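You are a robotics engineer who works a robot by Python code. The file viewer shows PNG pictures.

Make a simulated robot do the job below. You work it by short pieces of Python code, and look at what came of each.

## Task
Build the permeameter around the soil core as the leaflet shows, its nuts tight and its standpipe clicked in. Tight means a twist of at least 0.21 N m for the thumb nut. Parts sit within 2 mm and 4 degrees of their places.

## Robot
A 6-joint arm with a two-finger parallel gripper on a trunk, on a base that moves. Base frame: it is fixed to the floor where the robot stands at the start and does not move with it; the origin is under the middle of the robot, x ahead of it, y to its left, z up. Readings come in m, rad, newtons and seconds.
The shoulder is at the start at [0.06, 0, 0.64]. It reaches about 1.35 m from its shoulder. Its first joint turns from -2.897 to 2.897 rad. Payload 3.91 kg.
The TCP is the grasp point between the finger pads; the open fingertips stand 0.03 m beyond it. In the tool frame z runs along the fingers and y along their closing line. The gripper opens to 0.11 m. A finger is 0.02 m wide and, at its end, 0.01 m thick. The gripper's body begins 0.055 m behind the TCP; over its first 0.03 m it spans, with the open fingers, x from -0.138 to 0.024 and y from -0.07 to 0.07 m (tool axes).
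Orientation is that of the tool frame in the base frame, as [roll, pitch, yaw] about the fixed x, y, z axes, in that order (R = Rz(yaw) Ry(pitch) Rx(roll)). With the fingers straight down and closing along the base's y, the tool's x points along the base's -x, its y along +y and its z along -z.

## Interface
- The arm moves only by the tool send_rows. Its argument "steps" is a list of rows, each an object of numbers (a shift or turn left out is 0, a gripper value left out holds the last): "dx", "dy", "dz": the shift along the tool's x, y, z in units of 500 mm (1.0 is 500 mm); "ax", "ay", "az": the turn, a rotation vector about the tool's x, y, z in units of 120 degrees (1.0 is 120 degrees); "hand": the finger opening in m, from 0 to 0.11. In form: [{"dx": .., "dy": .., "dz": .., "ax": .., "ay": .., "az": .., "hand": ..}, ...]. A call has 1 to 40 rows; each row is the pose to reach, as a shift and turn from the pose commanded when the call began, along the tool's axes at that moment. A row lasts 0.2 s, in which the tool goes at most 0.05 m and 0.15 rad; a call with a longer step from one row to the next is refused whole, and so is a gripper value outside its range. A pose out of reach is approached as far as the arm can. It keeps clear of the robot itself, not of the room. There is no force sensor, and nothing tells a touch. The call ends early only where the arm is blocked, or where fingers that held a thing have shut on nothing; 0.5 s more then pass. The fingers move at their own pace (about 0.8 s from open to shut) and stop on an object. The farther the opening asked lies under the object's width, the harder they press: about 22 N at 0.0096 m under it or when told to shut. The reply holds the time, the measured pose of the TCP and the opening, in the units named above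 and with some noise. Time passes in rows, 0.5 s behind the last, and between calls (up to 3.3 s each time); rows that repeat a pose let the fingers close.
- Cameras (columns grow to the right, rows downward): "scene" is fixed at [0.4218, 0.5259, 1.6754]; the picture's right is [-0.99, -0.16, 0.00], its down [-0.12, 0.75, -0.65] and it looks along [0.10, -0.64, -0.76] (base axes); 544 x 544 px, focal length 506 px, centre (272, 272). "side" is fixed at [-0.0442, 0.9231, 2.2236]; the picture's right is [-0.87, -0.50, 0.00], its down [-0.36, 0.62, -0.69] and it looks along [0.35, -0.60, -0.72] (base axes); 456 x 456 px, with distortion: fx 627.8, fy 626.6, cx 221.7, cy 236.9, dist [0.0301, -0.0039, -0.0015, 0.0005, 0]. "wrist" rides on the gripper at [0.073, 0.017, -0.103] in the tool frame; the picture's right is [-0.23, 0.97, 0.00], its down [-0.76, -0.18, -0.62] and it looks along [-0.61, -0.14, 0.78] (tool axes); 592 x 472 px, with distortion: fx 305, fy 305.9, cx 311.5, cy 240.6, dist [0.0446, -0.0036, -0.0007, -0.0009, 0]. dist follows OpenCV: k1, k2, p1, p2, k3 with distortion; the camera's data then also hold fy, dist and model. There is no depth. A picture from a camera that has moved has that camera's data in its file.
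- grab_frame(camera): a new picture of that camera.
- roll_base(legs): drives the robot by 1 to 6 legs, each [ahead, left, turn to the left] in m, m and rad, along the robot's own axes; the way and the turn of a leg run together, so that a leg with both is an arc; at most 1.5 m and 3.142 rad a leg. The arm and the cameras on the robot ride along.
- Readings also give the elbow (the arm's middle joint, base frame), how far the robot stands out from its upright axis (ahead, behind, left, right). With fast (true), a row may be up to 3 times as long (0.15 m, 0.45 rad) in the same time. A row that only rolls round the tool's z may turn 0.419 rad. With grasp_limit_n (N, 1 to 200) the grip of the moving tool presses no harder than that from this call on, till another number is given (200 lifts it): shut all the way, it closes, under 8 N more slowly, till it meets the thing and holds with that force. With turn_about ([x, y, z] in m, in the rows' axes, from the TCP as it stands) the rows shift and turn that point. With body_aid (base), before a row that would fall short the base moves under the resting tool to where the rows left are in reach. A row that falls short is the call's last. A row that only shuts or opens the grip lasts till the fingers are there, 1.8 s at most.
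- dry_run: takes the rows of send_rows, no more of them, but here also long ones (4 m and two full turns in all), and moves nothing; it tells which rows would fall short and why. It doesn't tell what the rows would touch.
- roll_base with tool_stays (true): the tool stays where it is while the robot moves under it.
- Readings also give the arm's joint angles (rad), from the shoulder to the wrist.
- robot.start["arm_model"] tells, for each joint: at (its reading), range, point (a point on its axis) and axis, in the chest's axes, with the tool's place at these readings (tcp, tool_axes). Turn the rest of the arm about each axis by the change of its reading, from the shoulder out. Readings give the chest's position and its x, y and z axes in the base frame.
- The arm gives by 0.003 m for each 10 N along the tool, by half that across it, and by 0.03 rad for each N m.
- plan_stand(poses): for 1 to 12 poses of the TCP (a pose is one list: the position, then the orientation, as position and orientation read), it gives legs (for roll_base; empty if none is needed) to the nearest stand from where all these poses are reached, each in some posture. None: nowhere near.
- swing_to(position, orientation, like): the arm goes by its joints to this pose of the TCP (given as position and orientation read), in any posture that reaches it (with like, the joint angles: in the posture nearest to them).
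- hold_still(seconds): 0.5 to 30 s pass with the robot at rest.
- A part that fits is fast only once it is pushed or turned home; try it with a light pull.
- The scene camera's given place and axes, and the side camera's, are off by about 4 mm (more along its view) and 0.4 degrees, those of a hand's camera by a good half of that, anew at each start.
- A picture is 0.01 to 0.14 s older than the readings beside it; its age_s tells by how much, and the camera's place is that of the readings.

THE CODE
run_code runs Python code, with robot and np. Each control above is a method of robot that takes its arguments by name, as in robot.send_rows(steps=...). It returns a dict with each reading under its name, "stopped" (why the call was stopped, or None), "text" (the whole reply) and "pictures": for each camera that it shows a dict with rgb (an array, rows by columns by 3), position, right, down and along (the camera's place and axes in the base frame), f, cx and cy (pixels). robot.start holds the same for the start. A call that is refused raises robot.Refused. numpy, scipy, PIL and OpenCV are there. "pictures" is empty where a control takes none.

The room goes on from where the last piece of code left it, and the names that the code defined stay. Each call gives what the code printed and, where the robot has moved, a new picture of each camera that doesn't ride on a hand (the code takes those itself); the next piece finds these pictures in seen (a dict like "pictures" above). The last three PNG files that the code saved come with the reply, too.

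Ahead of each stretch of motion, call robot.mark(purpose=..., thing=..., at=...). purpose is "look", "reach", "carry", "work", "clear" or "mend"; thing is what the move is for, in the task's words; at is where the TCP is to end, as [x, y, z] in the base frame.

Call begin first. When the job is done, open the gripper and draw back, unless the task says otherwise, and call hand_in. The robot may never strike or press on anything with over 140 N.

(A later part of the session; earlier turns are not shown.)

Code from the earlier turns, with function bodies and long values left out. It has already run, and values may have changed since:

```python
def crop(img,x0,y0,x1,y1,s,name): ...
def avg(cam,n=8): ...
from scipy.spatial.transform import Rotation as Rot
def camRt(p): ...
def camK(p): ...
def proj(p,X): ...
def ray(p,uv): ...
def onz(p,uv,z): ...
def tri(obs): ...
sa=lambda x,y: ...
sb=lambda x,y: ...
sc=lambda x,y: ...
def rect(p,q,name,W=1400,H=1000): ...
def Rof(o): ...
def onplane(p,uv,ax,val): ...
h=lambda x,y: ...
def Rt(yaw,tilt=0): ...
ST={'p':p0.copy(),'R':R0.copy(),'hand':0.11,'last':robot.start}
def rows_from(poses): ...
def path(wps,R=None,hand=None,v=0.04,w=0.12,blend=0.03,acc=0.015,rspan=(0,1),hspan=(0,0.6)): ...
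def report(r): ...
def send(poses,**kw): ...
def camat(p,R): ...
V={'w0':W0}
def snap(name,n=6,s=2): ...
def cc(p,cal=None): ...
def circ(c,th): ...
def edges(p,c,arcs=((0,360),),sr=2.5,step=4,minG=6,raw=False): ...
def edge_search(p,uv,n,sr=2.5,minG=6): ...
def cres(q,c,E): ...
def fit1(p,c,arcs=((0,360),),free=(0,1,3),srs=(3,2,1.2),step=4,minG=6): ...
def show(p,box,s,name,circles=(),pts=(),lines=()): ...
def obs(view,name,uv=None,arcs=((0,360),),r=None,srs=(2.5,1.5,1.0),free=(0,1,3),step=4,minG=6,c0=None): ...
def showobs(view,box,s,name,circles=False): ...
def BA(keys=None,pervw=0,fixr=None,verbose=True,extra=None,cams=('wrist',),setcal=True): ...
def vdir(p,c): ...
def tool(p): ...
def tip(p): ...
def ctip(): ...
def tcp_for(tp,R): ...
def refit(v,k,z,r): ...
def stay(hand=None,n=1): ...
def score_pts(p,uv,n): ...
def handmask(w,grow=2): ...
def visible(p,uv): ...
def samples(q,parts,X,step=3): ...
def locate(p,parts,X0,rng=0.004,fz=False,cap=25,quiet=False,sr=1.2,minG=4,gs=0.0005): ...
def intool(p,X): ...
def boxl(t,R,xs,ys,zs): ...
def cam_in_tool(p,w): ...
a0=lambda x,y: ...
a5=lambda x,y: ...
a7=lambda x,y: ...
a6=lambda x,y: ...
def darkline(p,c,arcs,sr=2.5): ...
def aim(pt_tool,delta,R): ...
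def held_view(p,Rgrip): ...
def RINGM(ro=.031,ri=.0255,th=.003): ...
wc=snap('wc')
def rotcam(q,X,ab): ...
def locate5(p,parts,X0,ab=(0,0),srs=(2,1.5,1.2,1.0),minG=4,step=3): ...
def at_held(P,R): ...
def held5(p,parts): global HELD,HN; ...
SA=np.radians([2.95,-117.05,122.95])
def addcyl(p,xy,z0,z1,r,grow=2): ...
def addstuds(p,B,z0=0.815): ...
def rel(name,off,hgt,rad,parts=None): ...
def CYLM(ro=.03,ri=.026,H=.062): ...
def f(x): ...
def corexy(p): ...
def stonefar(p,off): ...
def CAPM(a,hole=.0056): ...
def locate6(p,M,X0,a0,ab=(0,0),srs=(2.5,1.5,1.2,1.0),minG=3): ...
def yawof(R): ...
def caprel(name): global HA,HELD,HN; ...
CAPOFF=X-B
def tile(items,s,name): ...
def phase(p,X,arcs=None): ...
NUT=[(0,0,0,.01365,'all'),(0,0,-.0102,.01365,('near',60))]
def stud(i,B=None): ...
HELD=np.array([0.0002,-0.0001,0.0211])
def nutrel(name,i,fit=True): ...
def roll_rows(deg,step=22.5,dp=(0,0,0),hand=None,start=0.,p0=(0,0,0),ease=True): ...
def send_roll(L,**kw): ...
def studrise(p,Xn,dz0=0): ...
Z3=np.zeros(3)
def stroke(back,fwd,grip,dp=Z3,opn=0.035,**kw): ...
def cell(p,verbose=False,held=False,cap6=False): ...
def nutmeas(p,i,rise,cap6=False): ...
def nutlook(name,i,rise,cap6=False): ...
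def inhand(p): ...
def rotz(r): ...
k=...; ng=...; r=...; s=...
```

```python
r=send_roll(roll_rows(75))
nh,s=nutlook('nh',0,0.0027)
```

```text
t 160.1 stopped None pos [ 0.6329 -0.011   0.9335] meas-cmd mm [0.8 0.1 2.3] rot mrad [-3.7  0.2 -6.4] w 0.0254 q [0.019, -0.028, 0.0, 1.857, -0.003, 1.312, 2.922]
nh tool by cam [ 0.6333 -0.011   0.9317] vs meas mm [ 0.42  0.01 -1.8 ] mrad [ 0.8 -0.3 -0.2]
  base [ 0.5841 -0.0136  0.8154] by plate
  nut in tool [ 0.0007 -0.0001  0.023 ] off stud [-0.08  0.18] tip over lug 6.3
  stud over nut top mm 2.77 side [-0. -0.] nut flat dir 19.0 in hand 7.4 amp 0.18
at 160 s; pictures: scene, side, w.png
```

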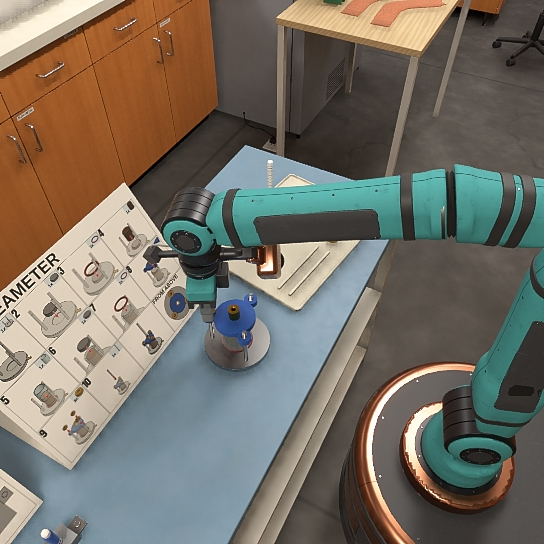

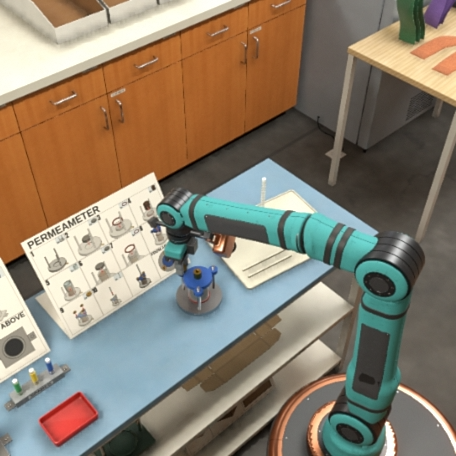

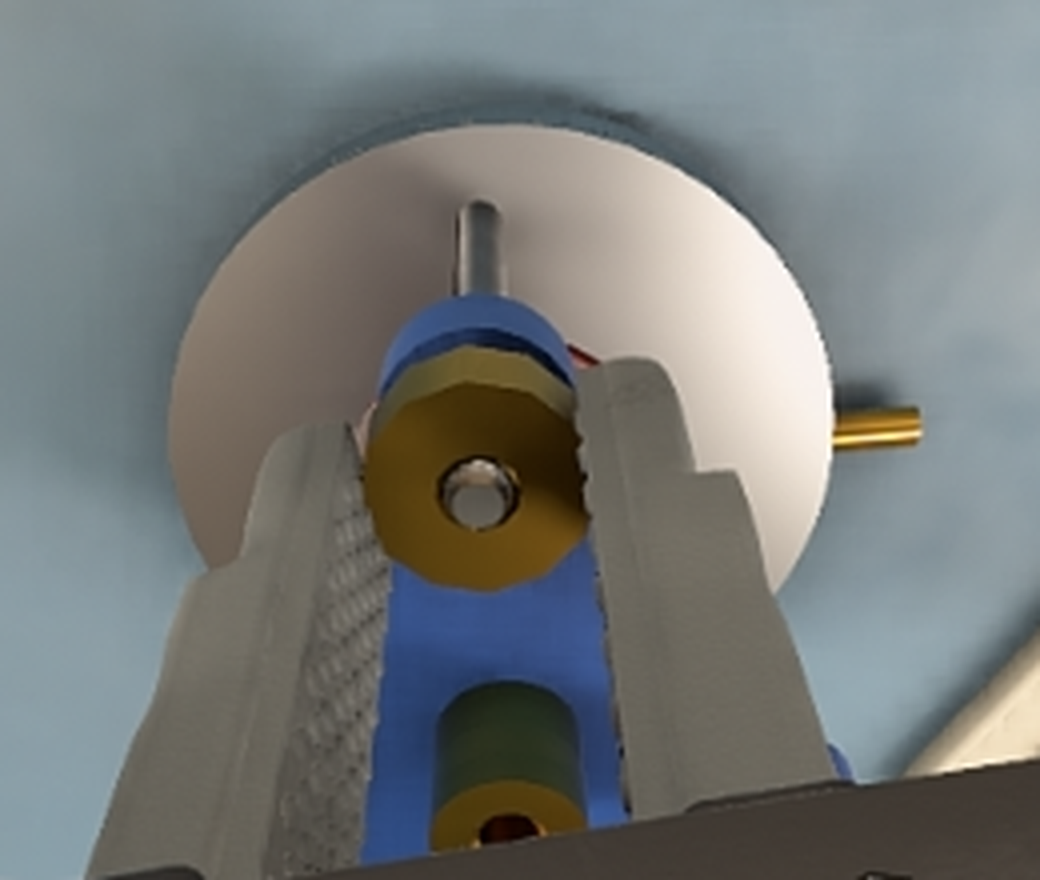

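```python
for nm in['na','nb','nc','nf','nh']:
    p=V[nm]; B=p['B']; Xc=B+CAPOFF; o=[]
    p['mask']=handmask(p['w'])
    L=locate(p,[(0,0,0,.013,('near',60)),(0,0,-.012,.013,('near',60))],Xc+[.05*np.cos(SA[0]),.05*np.sin(SA[0]),0],rng=0.0008,gs=0.0002,quiet=True)
    Bt=locate(p,[(0,0,0,.011,'all')],Xc+[0,0,.022],rng=0.001,quiet=True); Bb=locate(p,[(0,0,0,.011,('near',70))],Xc,rng=0.001,quiet=True)
    N=p['Xn']-[.05*np.cos(SA[0]),.05*np.sin(SA[0]),0]
    print(nm,'lug-nut',np.round((L-p['Xn'])[:2]*1000,2),'boss top',np.round((Bt-N)[:2]*1000,2),'boss foot',np.round((Bb-N)[:2]*1000,2))
# collar of a nut on the tray
p=dict(wc); p['mask']=handmask(p['w']); X=locate(p,NUT,(0.646,-0.2372,.8195),rng=0.002)
show(p,(30,245,110,310),14,'a.png',circles=[[X[0],X[1],X[2]-.014,.010],[X[0],X[1],X[2]-.010,.0137]])
crop(wc['rgb'],30,245,110,310,14,'b.png')
Sx=avg('scene',8); crop(Sx['rgb'],190,280,285,380,10,'c.png')
```

```text
na lug-nut [ 0.28 -0.33] boss top [ 0.32 -0.52] boss foot [ 0.26 -0.39]
nb lug-nut [ 0.4  -0.29] boss top [ 0.23 -0.31] boss foot [ 0.26 -0.31]
nc lug-nut [ 0.36 -0.36] boss top [ 0.25 -0.47] boss foot [ 0.2 -0.5]
nf lug-nut [ 0.28 -0.36] boss top [ 0.21 -0.64] boss foot [ 0.21 -0.68]
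nh lug-nut [0.99 0.04] boss top [ 1.04 -0.07] boss foot [ 0.34 -0.14]
  located [ 0.6465 -0.2371  0.8195] score 23.3 [(120, -0.2, 0.25), (40, 0.51, 0.19)]
at 160 s; pictures: a.png, b.png, c.png
```

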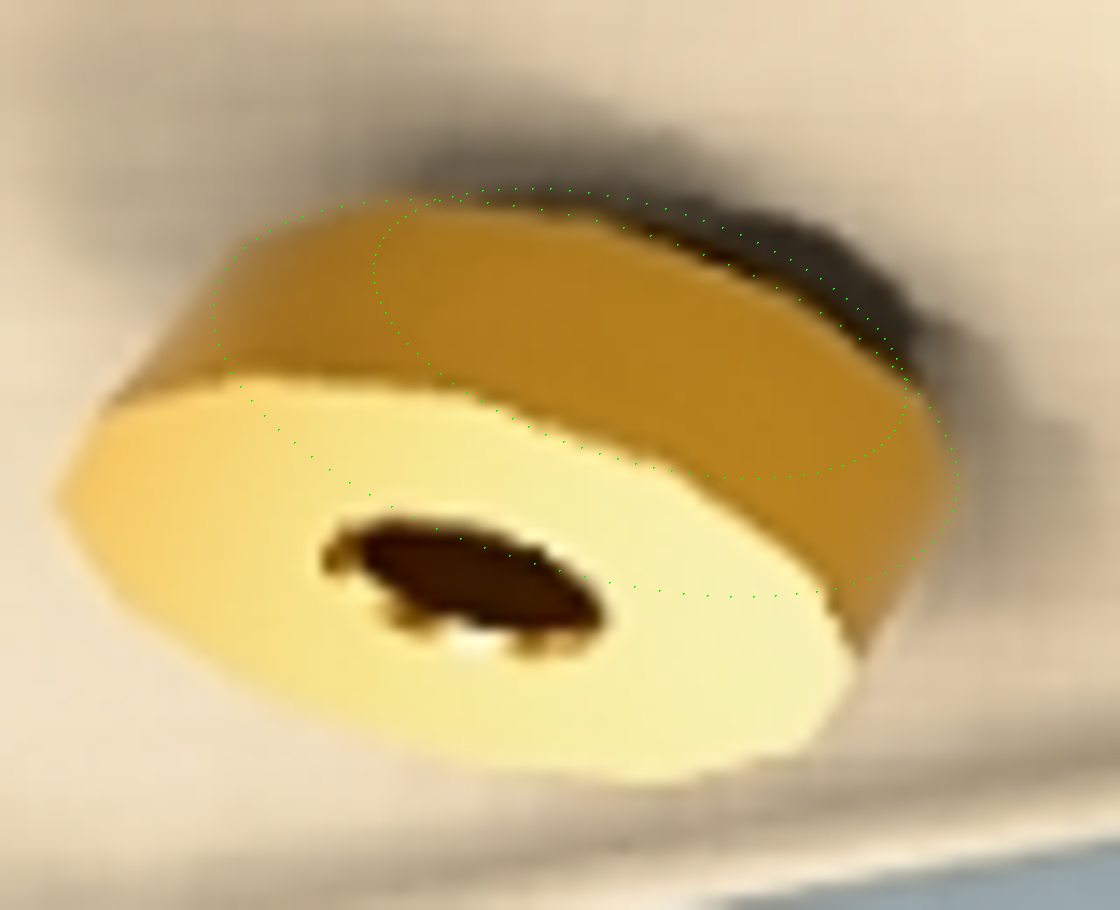

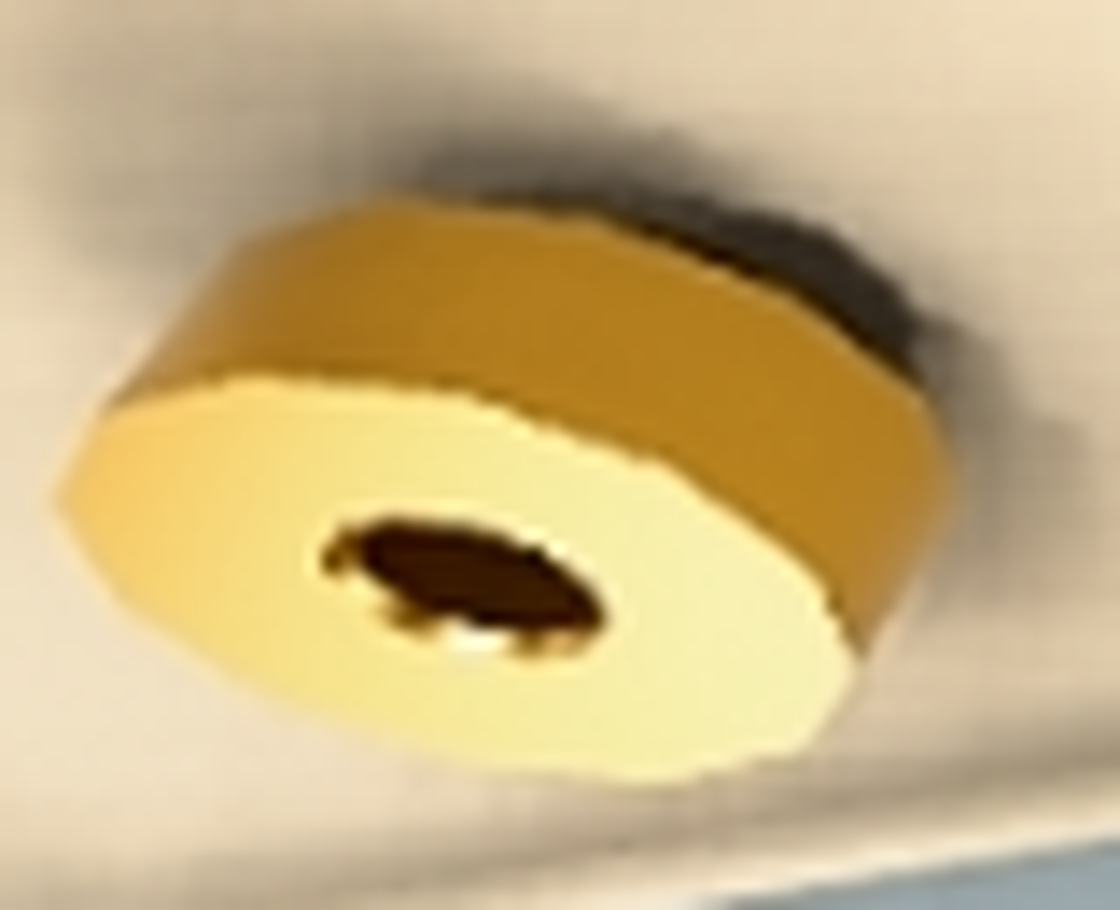

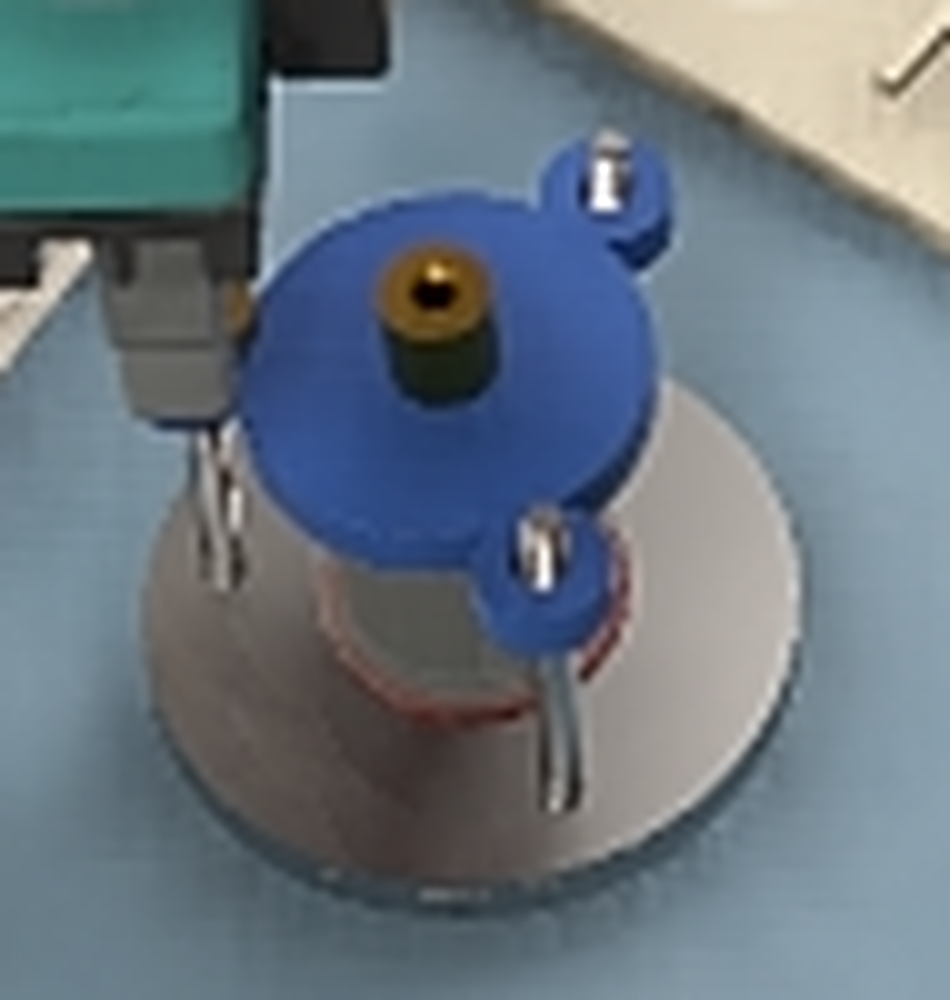

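```python
robot.mark(purpose='mend',thing='first thumb nut',at=[float(v) for v in ST['p']])
r=send_roll(roll_rows(-135))
ni,s=nutlook('ni',0,0.0023,cap6=True)
for nm in['n9','nd','ng','ng1','ng2','ni']:
    p=V[nm]; X,n,a=p['cap6']; print(nm,np.round(np.degrees([-n[1],n[0]]),2),round(a,2),np.round((X-tool(p)[0])*1000,2))
```

```text
t 161.9 stopped None pos [ 0.6334 -0.0109  0.9339] meas-cmd mm [1.3 0.2 2.7] rot mrad [-6.6  1.9 -7.6] w 0.0254 q [0.017, -0.03, 0.0, 1.855, -0.005, 1.312, 0.567]
ni tool by cam [ 0.6326 -0.0108  0.9315] vs meas mm [-0.77  0.07 -2.4 ] mrad [ 2.1 -1.1  1.8]
  pose6 [ 0.5826 -0.0134  0.8947] tilt deg [0.23 0.05] angle 2.84 rms 0.22 250
  base [ 0.5822 -0.013   0.8148] by cap
  nut in tool [0.0005 0.     0.023 ] off stud [ 0.1  -0.21] tip over lug 6.7
  stud over nut top mm 2.35 side [0. 0.] nut flat dir 3.7 in hand 7.1 amp 0.2
n9 [0.19 0.12] 2.99 [-50.07  -2.98 -38.95]
nd [0.1 0.1] 3.24 [-50.62  -3.37 -36.  ]
ng [-0.04  0.03] 3.28 [-50.15  -3.63 -36.94]
ng1 [0.11 0.17] 3.43 [-50.45  -3.17 -36.87]
ng2 [0.16 0.05] 3.24 [-49.97  -2.35 -36.32]
ni [0.23 0.05] 2.84 [-50.08  -2.57 -36.8 ]
at 162 s; pictures: scene, side, w.png
```

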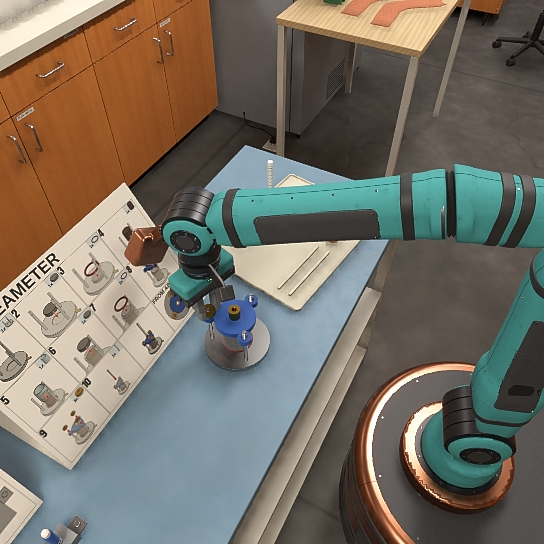

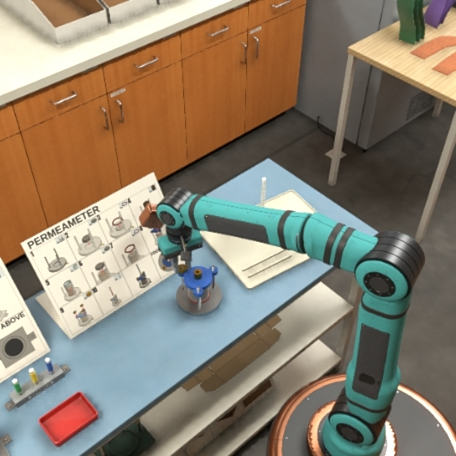

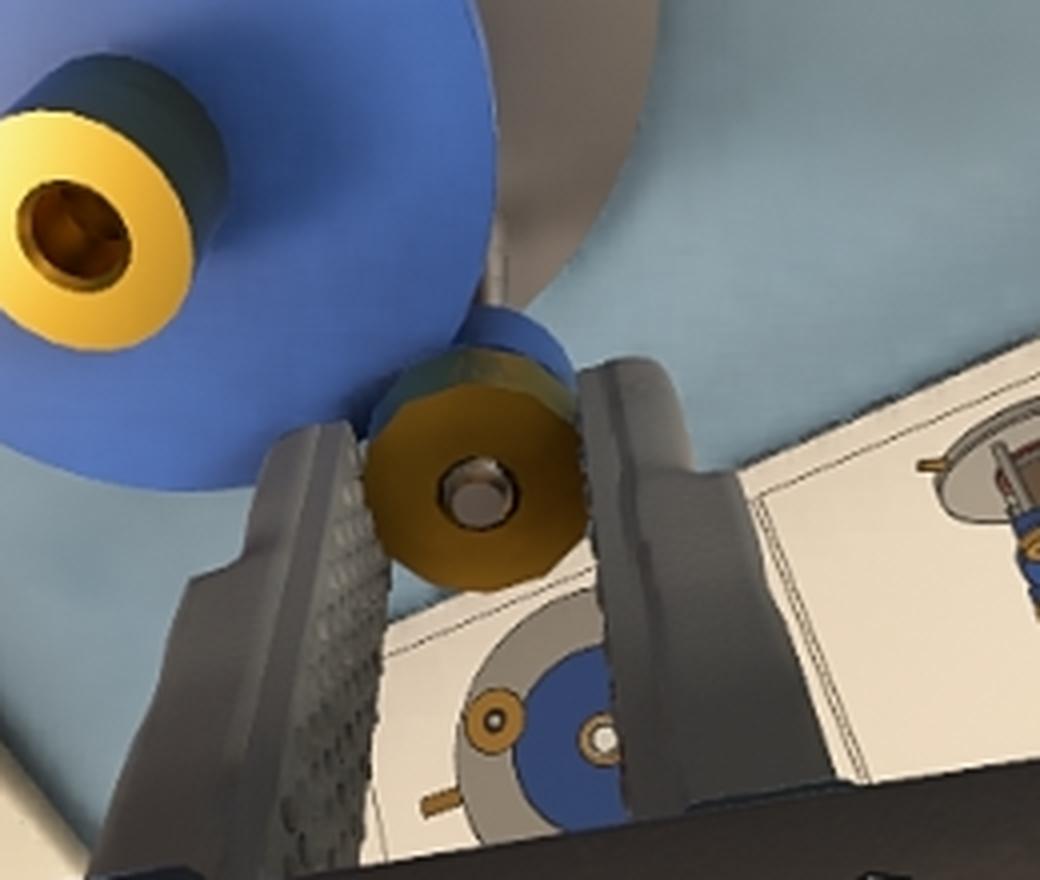

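```python
robot.mark(purpose='clear',thing='first thumb nut',at=[0.632,-0.011,0.975])
r=send(stay(0.04))
Rn=Rt(121,0); N2=np.array([0.6374,-0.2888,0.819])
robot.mark(purpose='reach',thing='second thumb nut',at=[0.6374,-0.2888,0.84])
r=send(path([ST['p']+[0,0,0.05],tcp_for((0.6368,-0.2883,0.94),Rn),tcp_for((0.6368,-0.2883,0.833),Rn)],Rn,v=0.04,acc=0.013,blend=0.025,rspan=(0.04,0.82),w=0.148))
m1=snap('m1'); X=locate(m1,NUT,N2,rng=0.004,fz=True); d=X-tip(m1); print(d,phase(m1,X),yawof(tool(m1)[1]))
```

```text
t 162.9 stopped None pos [ 0.6327 -0.01    0.9323] meas-cmd mm [0.6 1.1 1.1] rot mrad [-5.8  1.4  0.4] w 0.0405 q [0.016, -0.028, 0.0, 1.855, -0.005, 1.312, 0.56]
t 169.3 stopped None pos [ 0.6374 -0.2868  0.8651] meas-cmd mm [0.6 1.5 2.1] rot mrad [ 0.6 -5.  -3.3] w 0.0405 q [0.464, 0.112, 0.0, 1.82, 0.003, 1.203, -2.573]
m1 tool by cam [ 0.637  -0.2875  0.8641] vs meas mm [-0.42 -0.7  -1.  ] mrad [-0.5  0.1 -0.6]
  located [ 0.6372 -0.2884  0.819 ] score 22.5 [(120, -0.09, 0.29), (40, 0.2, 0.32)]
[ 0.0001 -0.0009 -0.0151] (np.float64(24.63669044361281), np.float64(0.1849146470425515)) 120.77706562576628
at 169 s; pictures: scene, side, w.png
```

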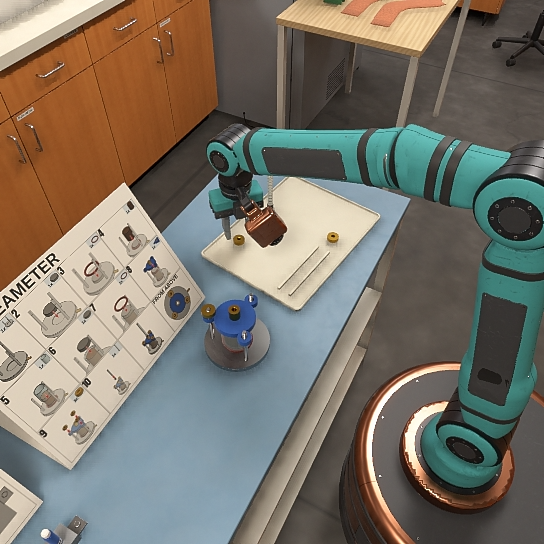

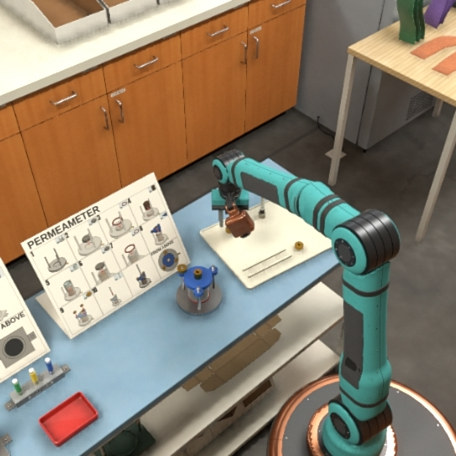

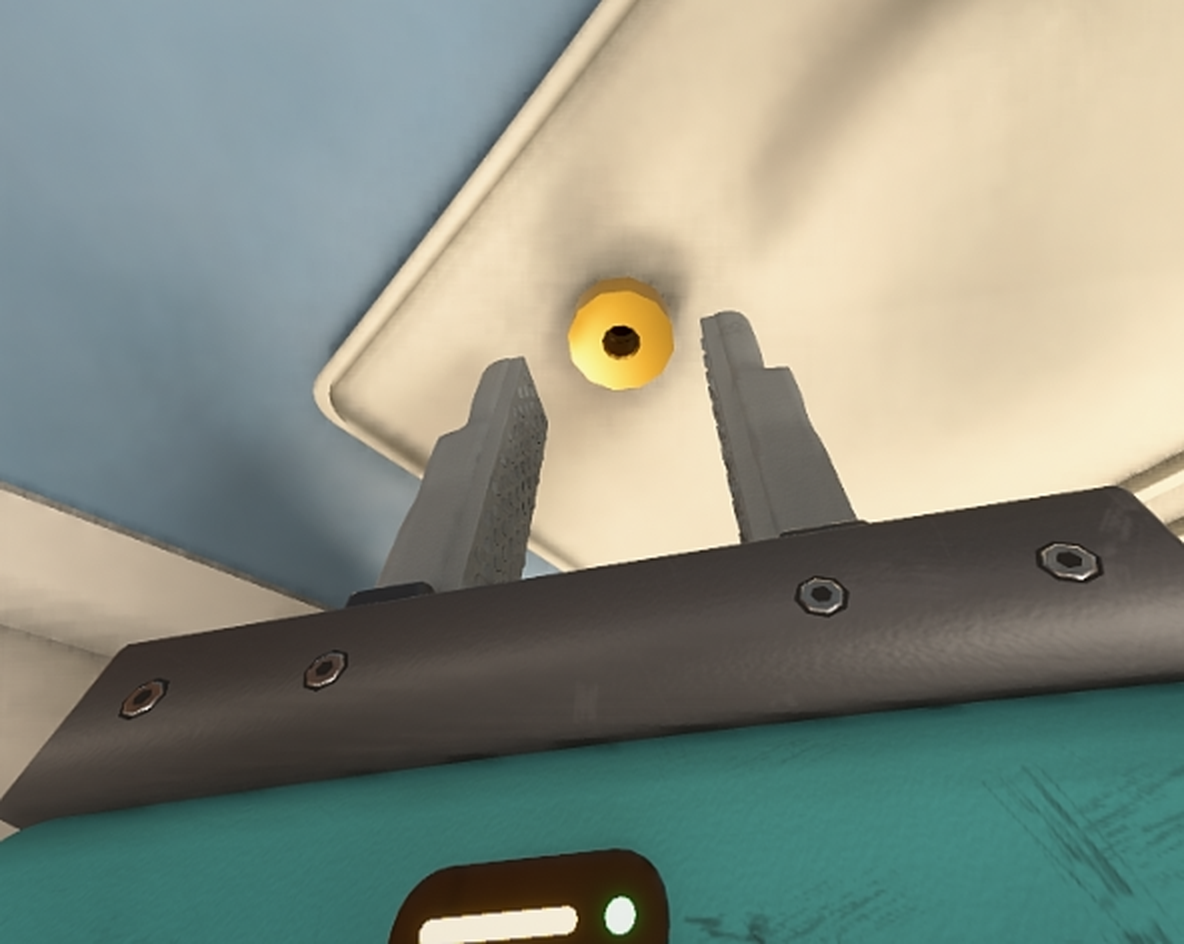

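```python
def take_nut(tag,X,d,Rn):
    global HELD
    T=ST['p']+[d[0]*.7,d[1]*.7,d[2]-0.0092]
    send(path([T],acc=0.006))
    p=snap(tag+'a'); X=locate(p,NUT,X,rng=0.003,fz=True); d=X-tip(p); print(d,intool(p,X))
    assert np.hypot(*d[:2])<0.004 and 0.006<d[2]<0.012
    T=ST['p']+[d[0]*.6,d[1]*.6,(d[2]-0.0092)*.7]
    r=send([(T,Rn,None),(T,Rn,0.019)])
    p=snap(tag+'b'); X=locate(p,NUT,X,rng=0.003,fz=True); HELD=intool(p,X); print(HELD)
    assert 0.024<r['width']<0.029 and abs(HELD[0])<0.002
take_nut('m2',X,d,Rn)
Rs=Rt(160,0); S=stud(1,np.array([0.5826,-0.0142,0.8155]))
robot.mark(purpose='carry',thing='second thumb nut',at=[float(S[0]),float(S[1]),0.935])
r=send(path([ST['p']+[0,0,0.07],at_held((0.615,-0.22,0.95),Rs),at_held((S[0]-.0005,S[1]-.0003,0.952),Rs),at_held((S[0]-.0005,S[1]-.0003,0.931),Rs)],Rs,v=0.035,acc=0.011,blend=0.03,rspan=(0.2,0.9)))
m3,d=nutrel('m3',1)
```

```text
t 170.4 stopped None pos [ 0.6385 -0.2876  0.8418] meas-cmd mm [1.6 1.4 3.1] rot mrad [ 1.7 -6.7 -3.2] w 0.0405 q [0.464, 0.127, 0.0, 1.848, 0.003, 1.159, -2.573]
m2a tool by cam [ 0.6377 -0.2881  0.8405] vs meas mm [-0.85 -0.46 -1.29] mrad [1.2 2.5 1.6]
  located [ 0.6366 -0.2883  0.8197] score 22.8 [(120, -0.11, 0.33), (40, 0.39, 0.31)]
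[-0.0011 -0.0004  0.0092] [-0.0003  0.0011  0.0208]
t 171.5 stopped None pos [ 0.6382 -0.2894  0.8409] meas-cmd mm [ 2.  -0.2  2.2] rot mrad [-5.5 -2.6 -3.3] w 0.0255 q [0.463, 0.126, 0.0, 1.85, -0.003, 1.155, -2.569]
m2b tool by cam [ 0.637  -0.2892  0.8393] vs meas mm [-1.22  0.16 -1.56] mrad [-1.3 -1.2  0.6]
  located [ 0.6369 -0.289   0.8187] score 21.4 [(76, -0.1, 0.38), (37, 0.19, 0.32)]
[-0.0004 -0.0001  0.0206]
t 175.2 stopped None pos [ 0.5609 -0.0592  0.9516] meas-cmd mm [ 1.1  0.  -0. ] rot mrad [-3.2 -4.1 -6.9] w 0.0254 q [0.117, -0.152, 0.0, 1.944, -0.002, 1.342, -2.902]
m3 tool by cam [ 0.5599 -0.0605  0.9513] vs meas mm [-0.95 -1.27 -0.33] mrad [-2.1 -0.9  2.9]
  base [ 0.5829 -0.0158  0.8162] by plate
  nut in tool [-0.0007 -0.0001  0.0211] fitted nut top - plate [ -0.74   0.14 114.01]
  nut bottom - stud top mm [-0.48 -0.07  3.44] gap to lug 20.44
at 175 s; pictures: scene, side, w.png
```

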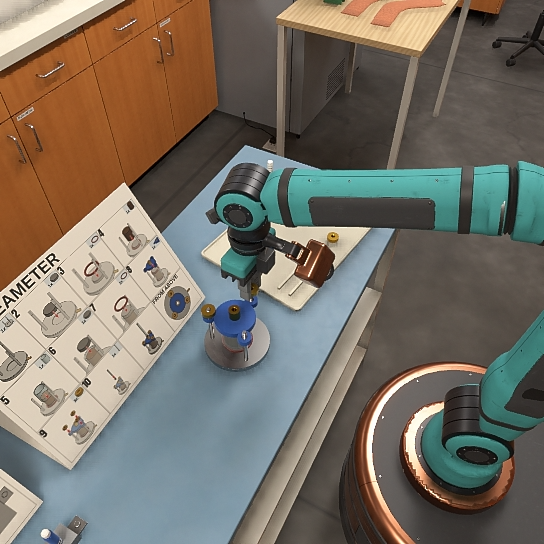

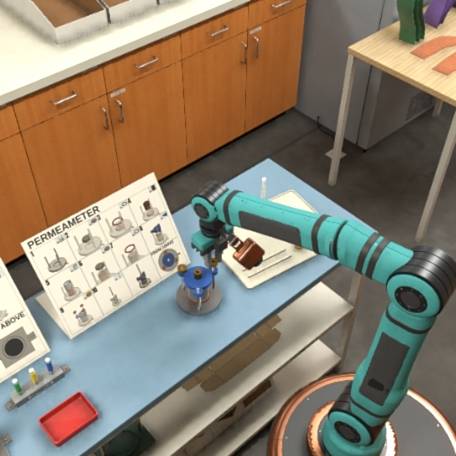

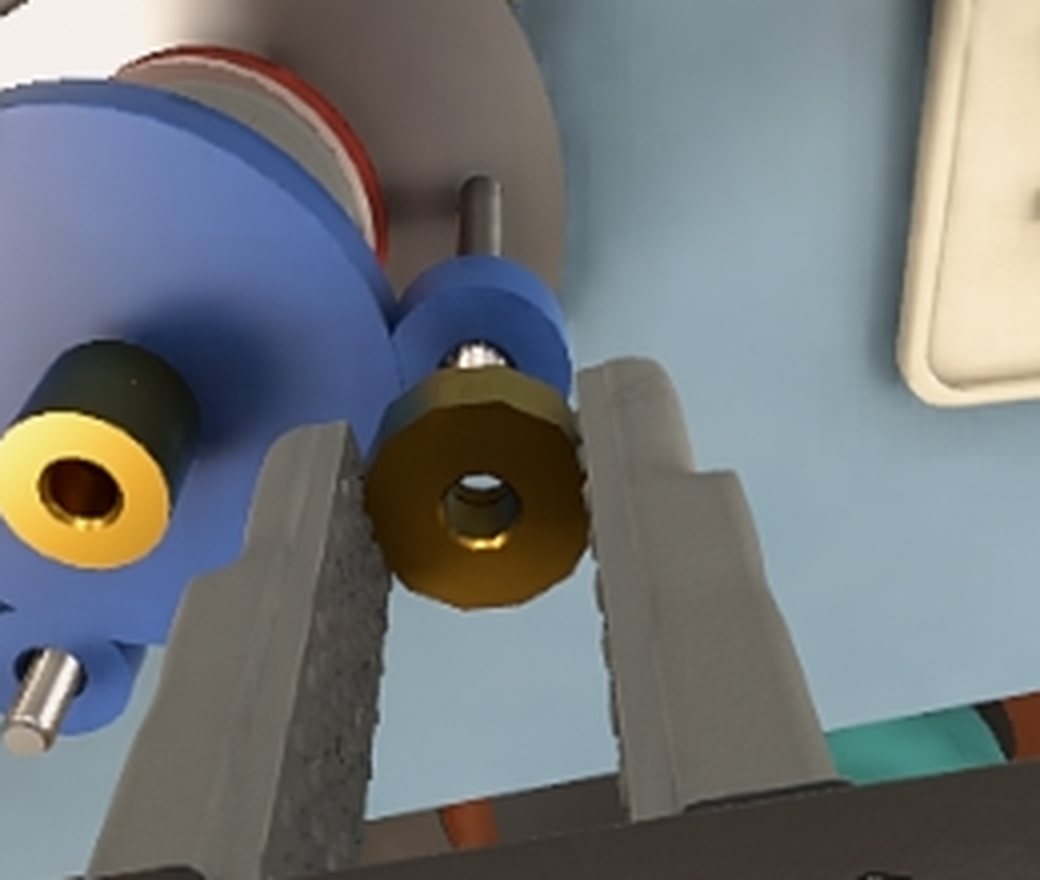

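```python
T=ST['p']+[0.0005,0,-0.019]
r=send([(T+[0,0,z],Rs,None) for z in(0.0175,0.015,0.012,0.008,0.004,0.0015,0)])
m4,d=nutrel('m4',1); assert d[2]<-0.011
s=studrise(m4,m4['Xn'],-0.0025)
robot.mark(purpose='work',thing='second thumb nut',at=[float(v) for v in ST['p']])
r=send_roll(roll_rows(333,step=23.5))
m5,s=nutlook('m5',1,s+0.00115,cap6=True)
```

```text
t 176.7 stopped None pos [ 0.5619 -0.0579  0.935 ] meas-cmd mm [1.6 1.3 2.4] rot mrad [-2.3 -4.5 -6.9] w 0.0255 q [0.117, -0.147, 0.0, 1.967, -0.002, 1.312, -2.902]
m4 tool by cam [ 0.5602 -0.06    0.9344] vs meas mm [-1.72 -2.05 -0.57] mrad [-1.3 -0.6  2.3]
  base [ 0.5823 -0.0153  0.815 ] by plate
  nut in tool [-0.0006 -0.0001  0.0212] fitted nut top - plate [ 0.18  0.07 98.27]
  nut bottom - stud top mm [  0.37  -0.08 -12.18] gap to lug 4.82
  stud over nut top mm -2.52 side [-0.02 -0.02] nut flat dir 2.8 in hand -7.0 amp 0.19
t 180.4 stopped None pos [ 0.5612 -0.058   0.9342] meas-cmd mm [0.9 1.2 1.6] rot mrad [ 2.1 -3.8  2.8] w 0.0254 q [0.117, -0.145, 0.0, 1.969, 0.0, 1.311, 2.899]
m5 tool by cam [ 0.5618 -0.0603  0.933 ] vs meas mm [ 0.55 -2.34 -1.24] mrad [-3.9 -2.   2.6]
  pose6 [ 0.5844 -0.0157  0.8944] tilt deg [-0.26 -0.08] angle 2.86 rms 0.22 265
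  base [ 0.5839 -0.015   0.8144] by cap
  nut in tool [-0.0005 -0.0001  0.0212] off stud [ 0.14 -0.75] tip over lug 8.5
  stud over nut top mm -1.33 side [-0. -0.] nut flat dir 0.3 in hand -7.0 amp 0.18
at 180 s; pictures: scene, side, w.png
```

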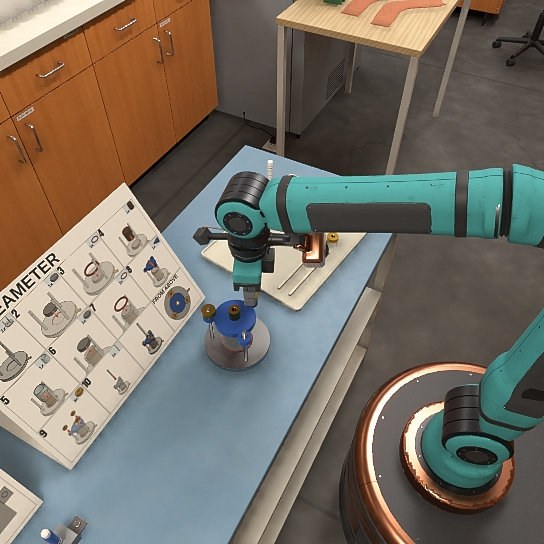

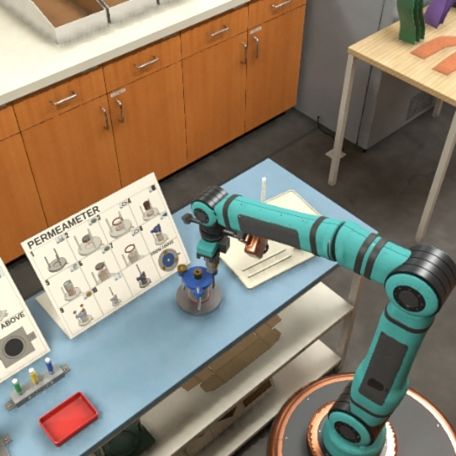

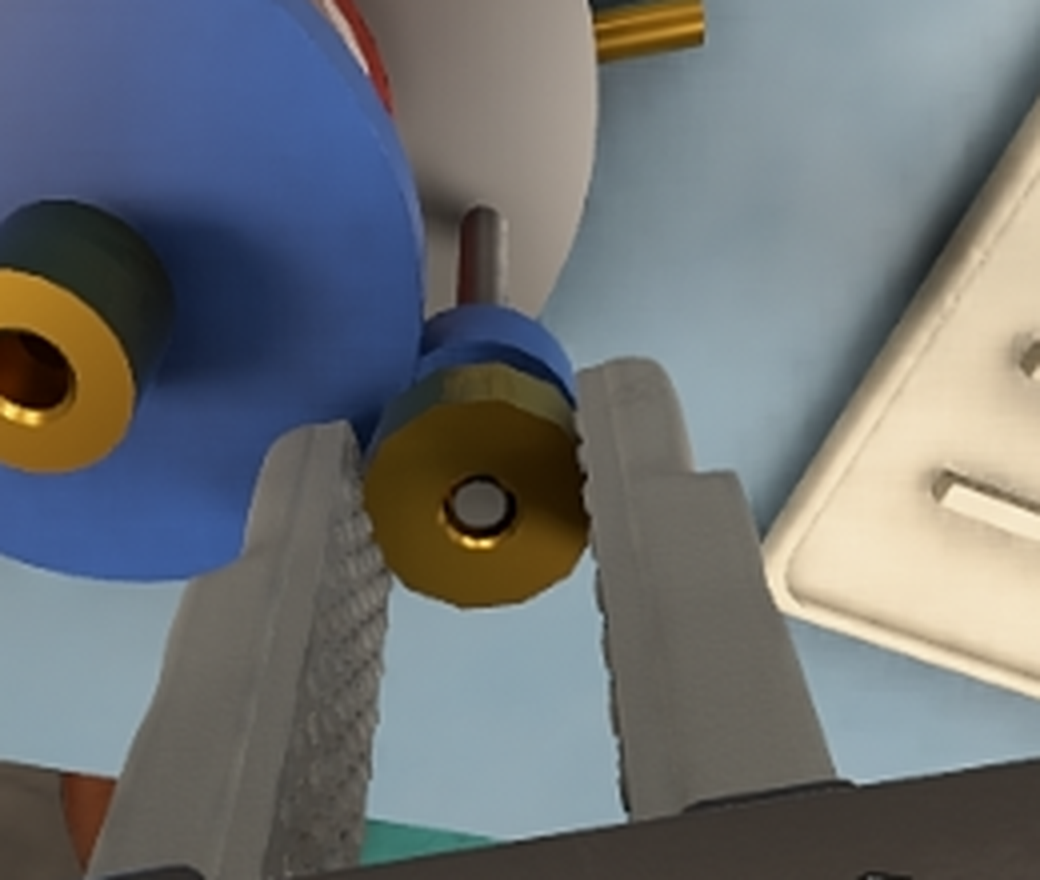

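```python
for k in range(3):
    r=stroke(315,315,0.021,dp=(0,0,-0.001) if k<2 else Z3)
    s0=s; m6,s=nutlook('m6%d'%k,1,s+0.0011,cap6=True)
    assert 0.0008<s-s0<0.0014 and not r['stopped']
```

```text
t 188.1 stopped None pos [ 0.5618 -0.0584  0.9315] meas-cmd mm [ 1.5  0.8 -0.1] rot mrad [-2.1  3.8 -1.2] w 0.0257 q [0.115, -0.141, 0.0, 1.97, -0.002, 1.314, 2.906]
m60 tool by cam [ 0.5603 -0.0595  0.9304] vs meas mm [-1.5  -1.11 -1.13] mrad [ 1.7 -2.8  0.1]
  pose6 [ 0.5833 -0.0149  0.8947] tilt deg [-0.19 -0.1 ] angle 2.82 rms 0.2 241
  base [ 0.5828 -0.0142  0.8147] by cap
  nut in tool [-0.     -0.0001  0.0195] off stud [ 0.19 -0.7 ] tip over lug 5.7
  stud over nut top mm -0.33 side [0.   0.03] nut flat dir 15.1 in hand 8.2 amp 0.19
t 196.4 stopped None pos [ 0.5616 -0.0592  0.9297] meas-cmd mm [ 1.3  0.  -0.9] rot mrad [-2.1  3.8 -3.2] w 0.0254 q [0.117, -0.141, 0.0, 1.972, -0.002, 1.311, 2.906]
m61 tool by cam [ 0.5618 -0.0594  0.9303] vs meas mm [ 0.21 -0.23  0.57] mrad [ 1.1 -2.8  1.6]
  pose6 [ 0.5843 -0.0148  0.8954] tilt deg [-0.14 -0.07] angle 2.91 rms 0.25 245
  base [ 0.5838 -0.0141  0.8154] by cap
  nut in tool [-0.0005 -0.0001  0.0197] off stud [ 0.27 -0.76] tip over lug 4.9
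  stud over nut top mm 0.69 side [-0.01 -0.05] nut flat dir 29.5 in hand -7.4 amp 0.19
t 204.2 stopped None pos [ 0.5608 -0.059   0.9331] meas-cmd mm [0.5 0.2 2.5] rot mrad [-2.1 -4.3 -7.2] w 0.0254 q [0.117, -0.145, 0.0, 1.972, 0.0, 1.307, 2.909]
m62 tool by cam [ 0.5617 -0.0592  0.9336] vs meas mm [ 0.94 -0.24  0.5 ] mrad [ 1.4 -2.4  0.8]
  pose6 [ 0.5846 -0.0146  0.897 ] tilt deg [-0.23 -0.16] angle 2.85 rms 0.22 240
  base [ 0.584  -0.0139  0.8168] by cap
  nut in tool [-0.0004 -0.0001  0.0225] off stud [ 0.31 -0.84] tip over lug 6.8
  stud over nut top mm 1.91 side [-0.01 -0.05] nut flat dir 14.9 in hand 8.3 amp 0.17
at 204 s; pictures: scene, side, w.png
```

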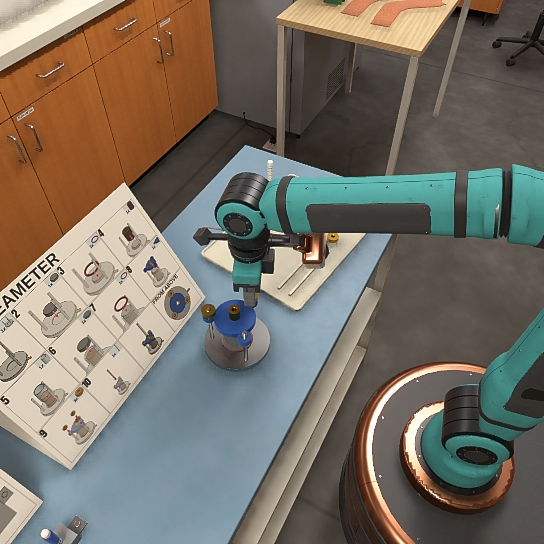

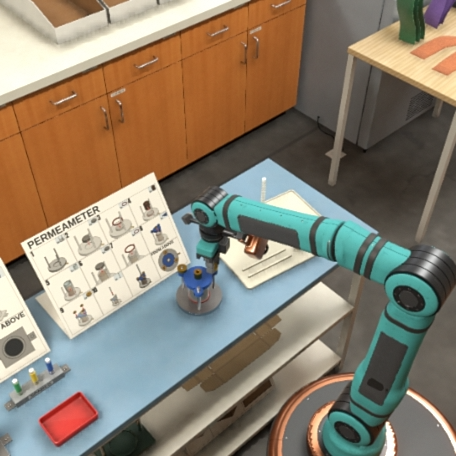

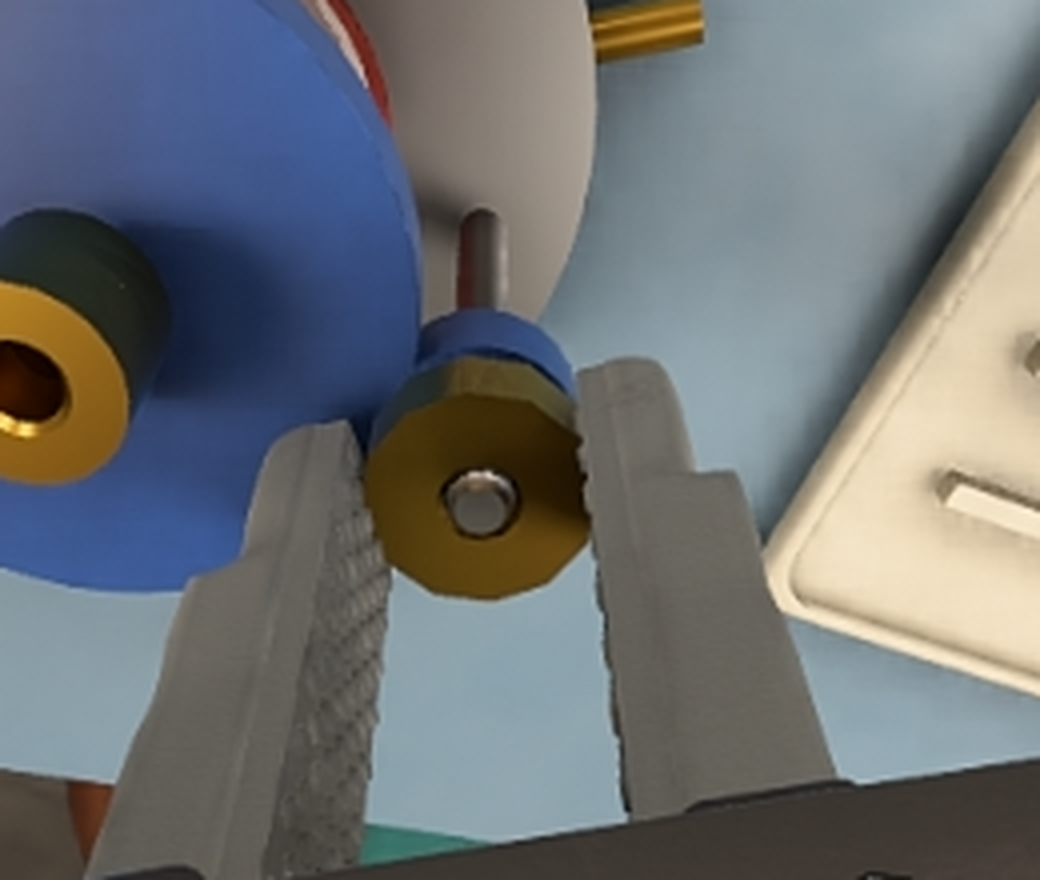

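```python
r=stroke(315,135,0.021)
m7,s=nutlook('m7',1,0.00233,cap6=True)
assert 0.002<s<0.0026 and np.hypot(*m7['cap6'][1][:2])<0.012
crop(m7['rgb'],130,0,480,290,3,'a.png')
robot.mark(purpose='clear',thing='second thumb nut',at=[0.56,-0.059,0.975])
r=send(stay(0.04))
Rn=Rt(85,0); N3=np.array([0.4178,-0.3335,0.819])
robot.mark(purpose='reach',thing='third thumb nut',at=[0.4178,-0.3335,0.84])
r=send(path([ST['p']+[0,0,0.05],tcp_for((0.4170,-0.3333,0.92),Rn),tcp_for((0.4170,-0.3333,0.833),Rn)],Rn,v=0.04,acc=0.013,blend=0.025,rspan=(0.04,0.85),w=0.148))
k1=snap('k1'); X=locate(k1,NUT,N3,rng=0.004,fz=True); d=X-tip(k1); print(d,phase(k1,X),yawof(tool(k1)[1]))
```

```text
t 210.3 stopped None pos [ 0.5586 -0.059   0.9326] meas-cmd mm [-1.7  0.2  2. ] rot mrad [-1.1  3.9 -5.6] w 0.0254 q [0.119, -0.143, 0.0, 1.97, 0.0, 1.316, -0.236]
m7 tool by cam [ 0.5605 -0.0574  0.9327] vs meas mm [1.92 1.56 0.06] mrad [ 0.8 -0.6  0.8]
  pose6 [ 0.5842 -0.0128  0.8952] tilt deg [-0.03  0.33] angle 3.0 rms 0.15 190
  cap off [ 0.34 -0.04 79.5 ]
  base [ 0.5838 -0.0127  0.8157] by plate
  nut in tool [-0.0007 -0.0001  0.0232] off stud [ 0.01 -0.22] tip over lug 6.9
  stud over nut top mm 2.35 side [0.   0.01] nut flat dir 28.3 in hand -8.4 amp 0.19
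t 211.5 stopped None pos [ 0.5619 -0.0597  0.9323] meas-cmd mm [ 1.6 -0.5  1.7] rot mrad [ 0.9 -3.9 -4.6] w 0.0405 q [0.119, -0.143, 0.0, 1.972, 0.002, 1.307, -0.236]
t 215.0 stopped None pos [ 0.416  -0.3337  0.8646] meas-cmd mm [-1.  -0.4  1.6] rot mrad [ 2.2  2.4 -2.9] w 0.0405 q [0.754, -0.141, 0.0, 2.096, 0.0, 1.189, -2.238]
k1 tool by cam [ 0.4156 -0.3353  0.8634] vs meas mm [-0.44 -1.6  -1.17] mrad [-3.7  0.3  2.6]
  located [ 0.4178 -0.3354  0.8189] score 21.3 [(120, -0.1, 0.35), (40, 0.1, 0.39)]
[ 0.0024 -0.     -0.0145] (np.float64(18.47385839922579), np.float64(0.18257620200231564)) 84.98318477230426
at 215 s; pictures: scene, side, a.png, w.png
```

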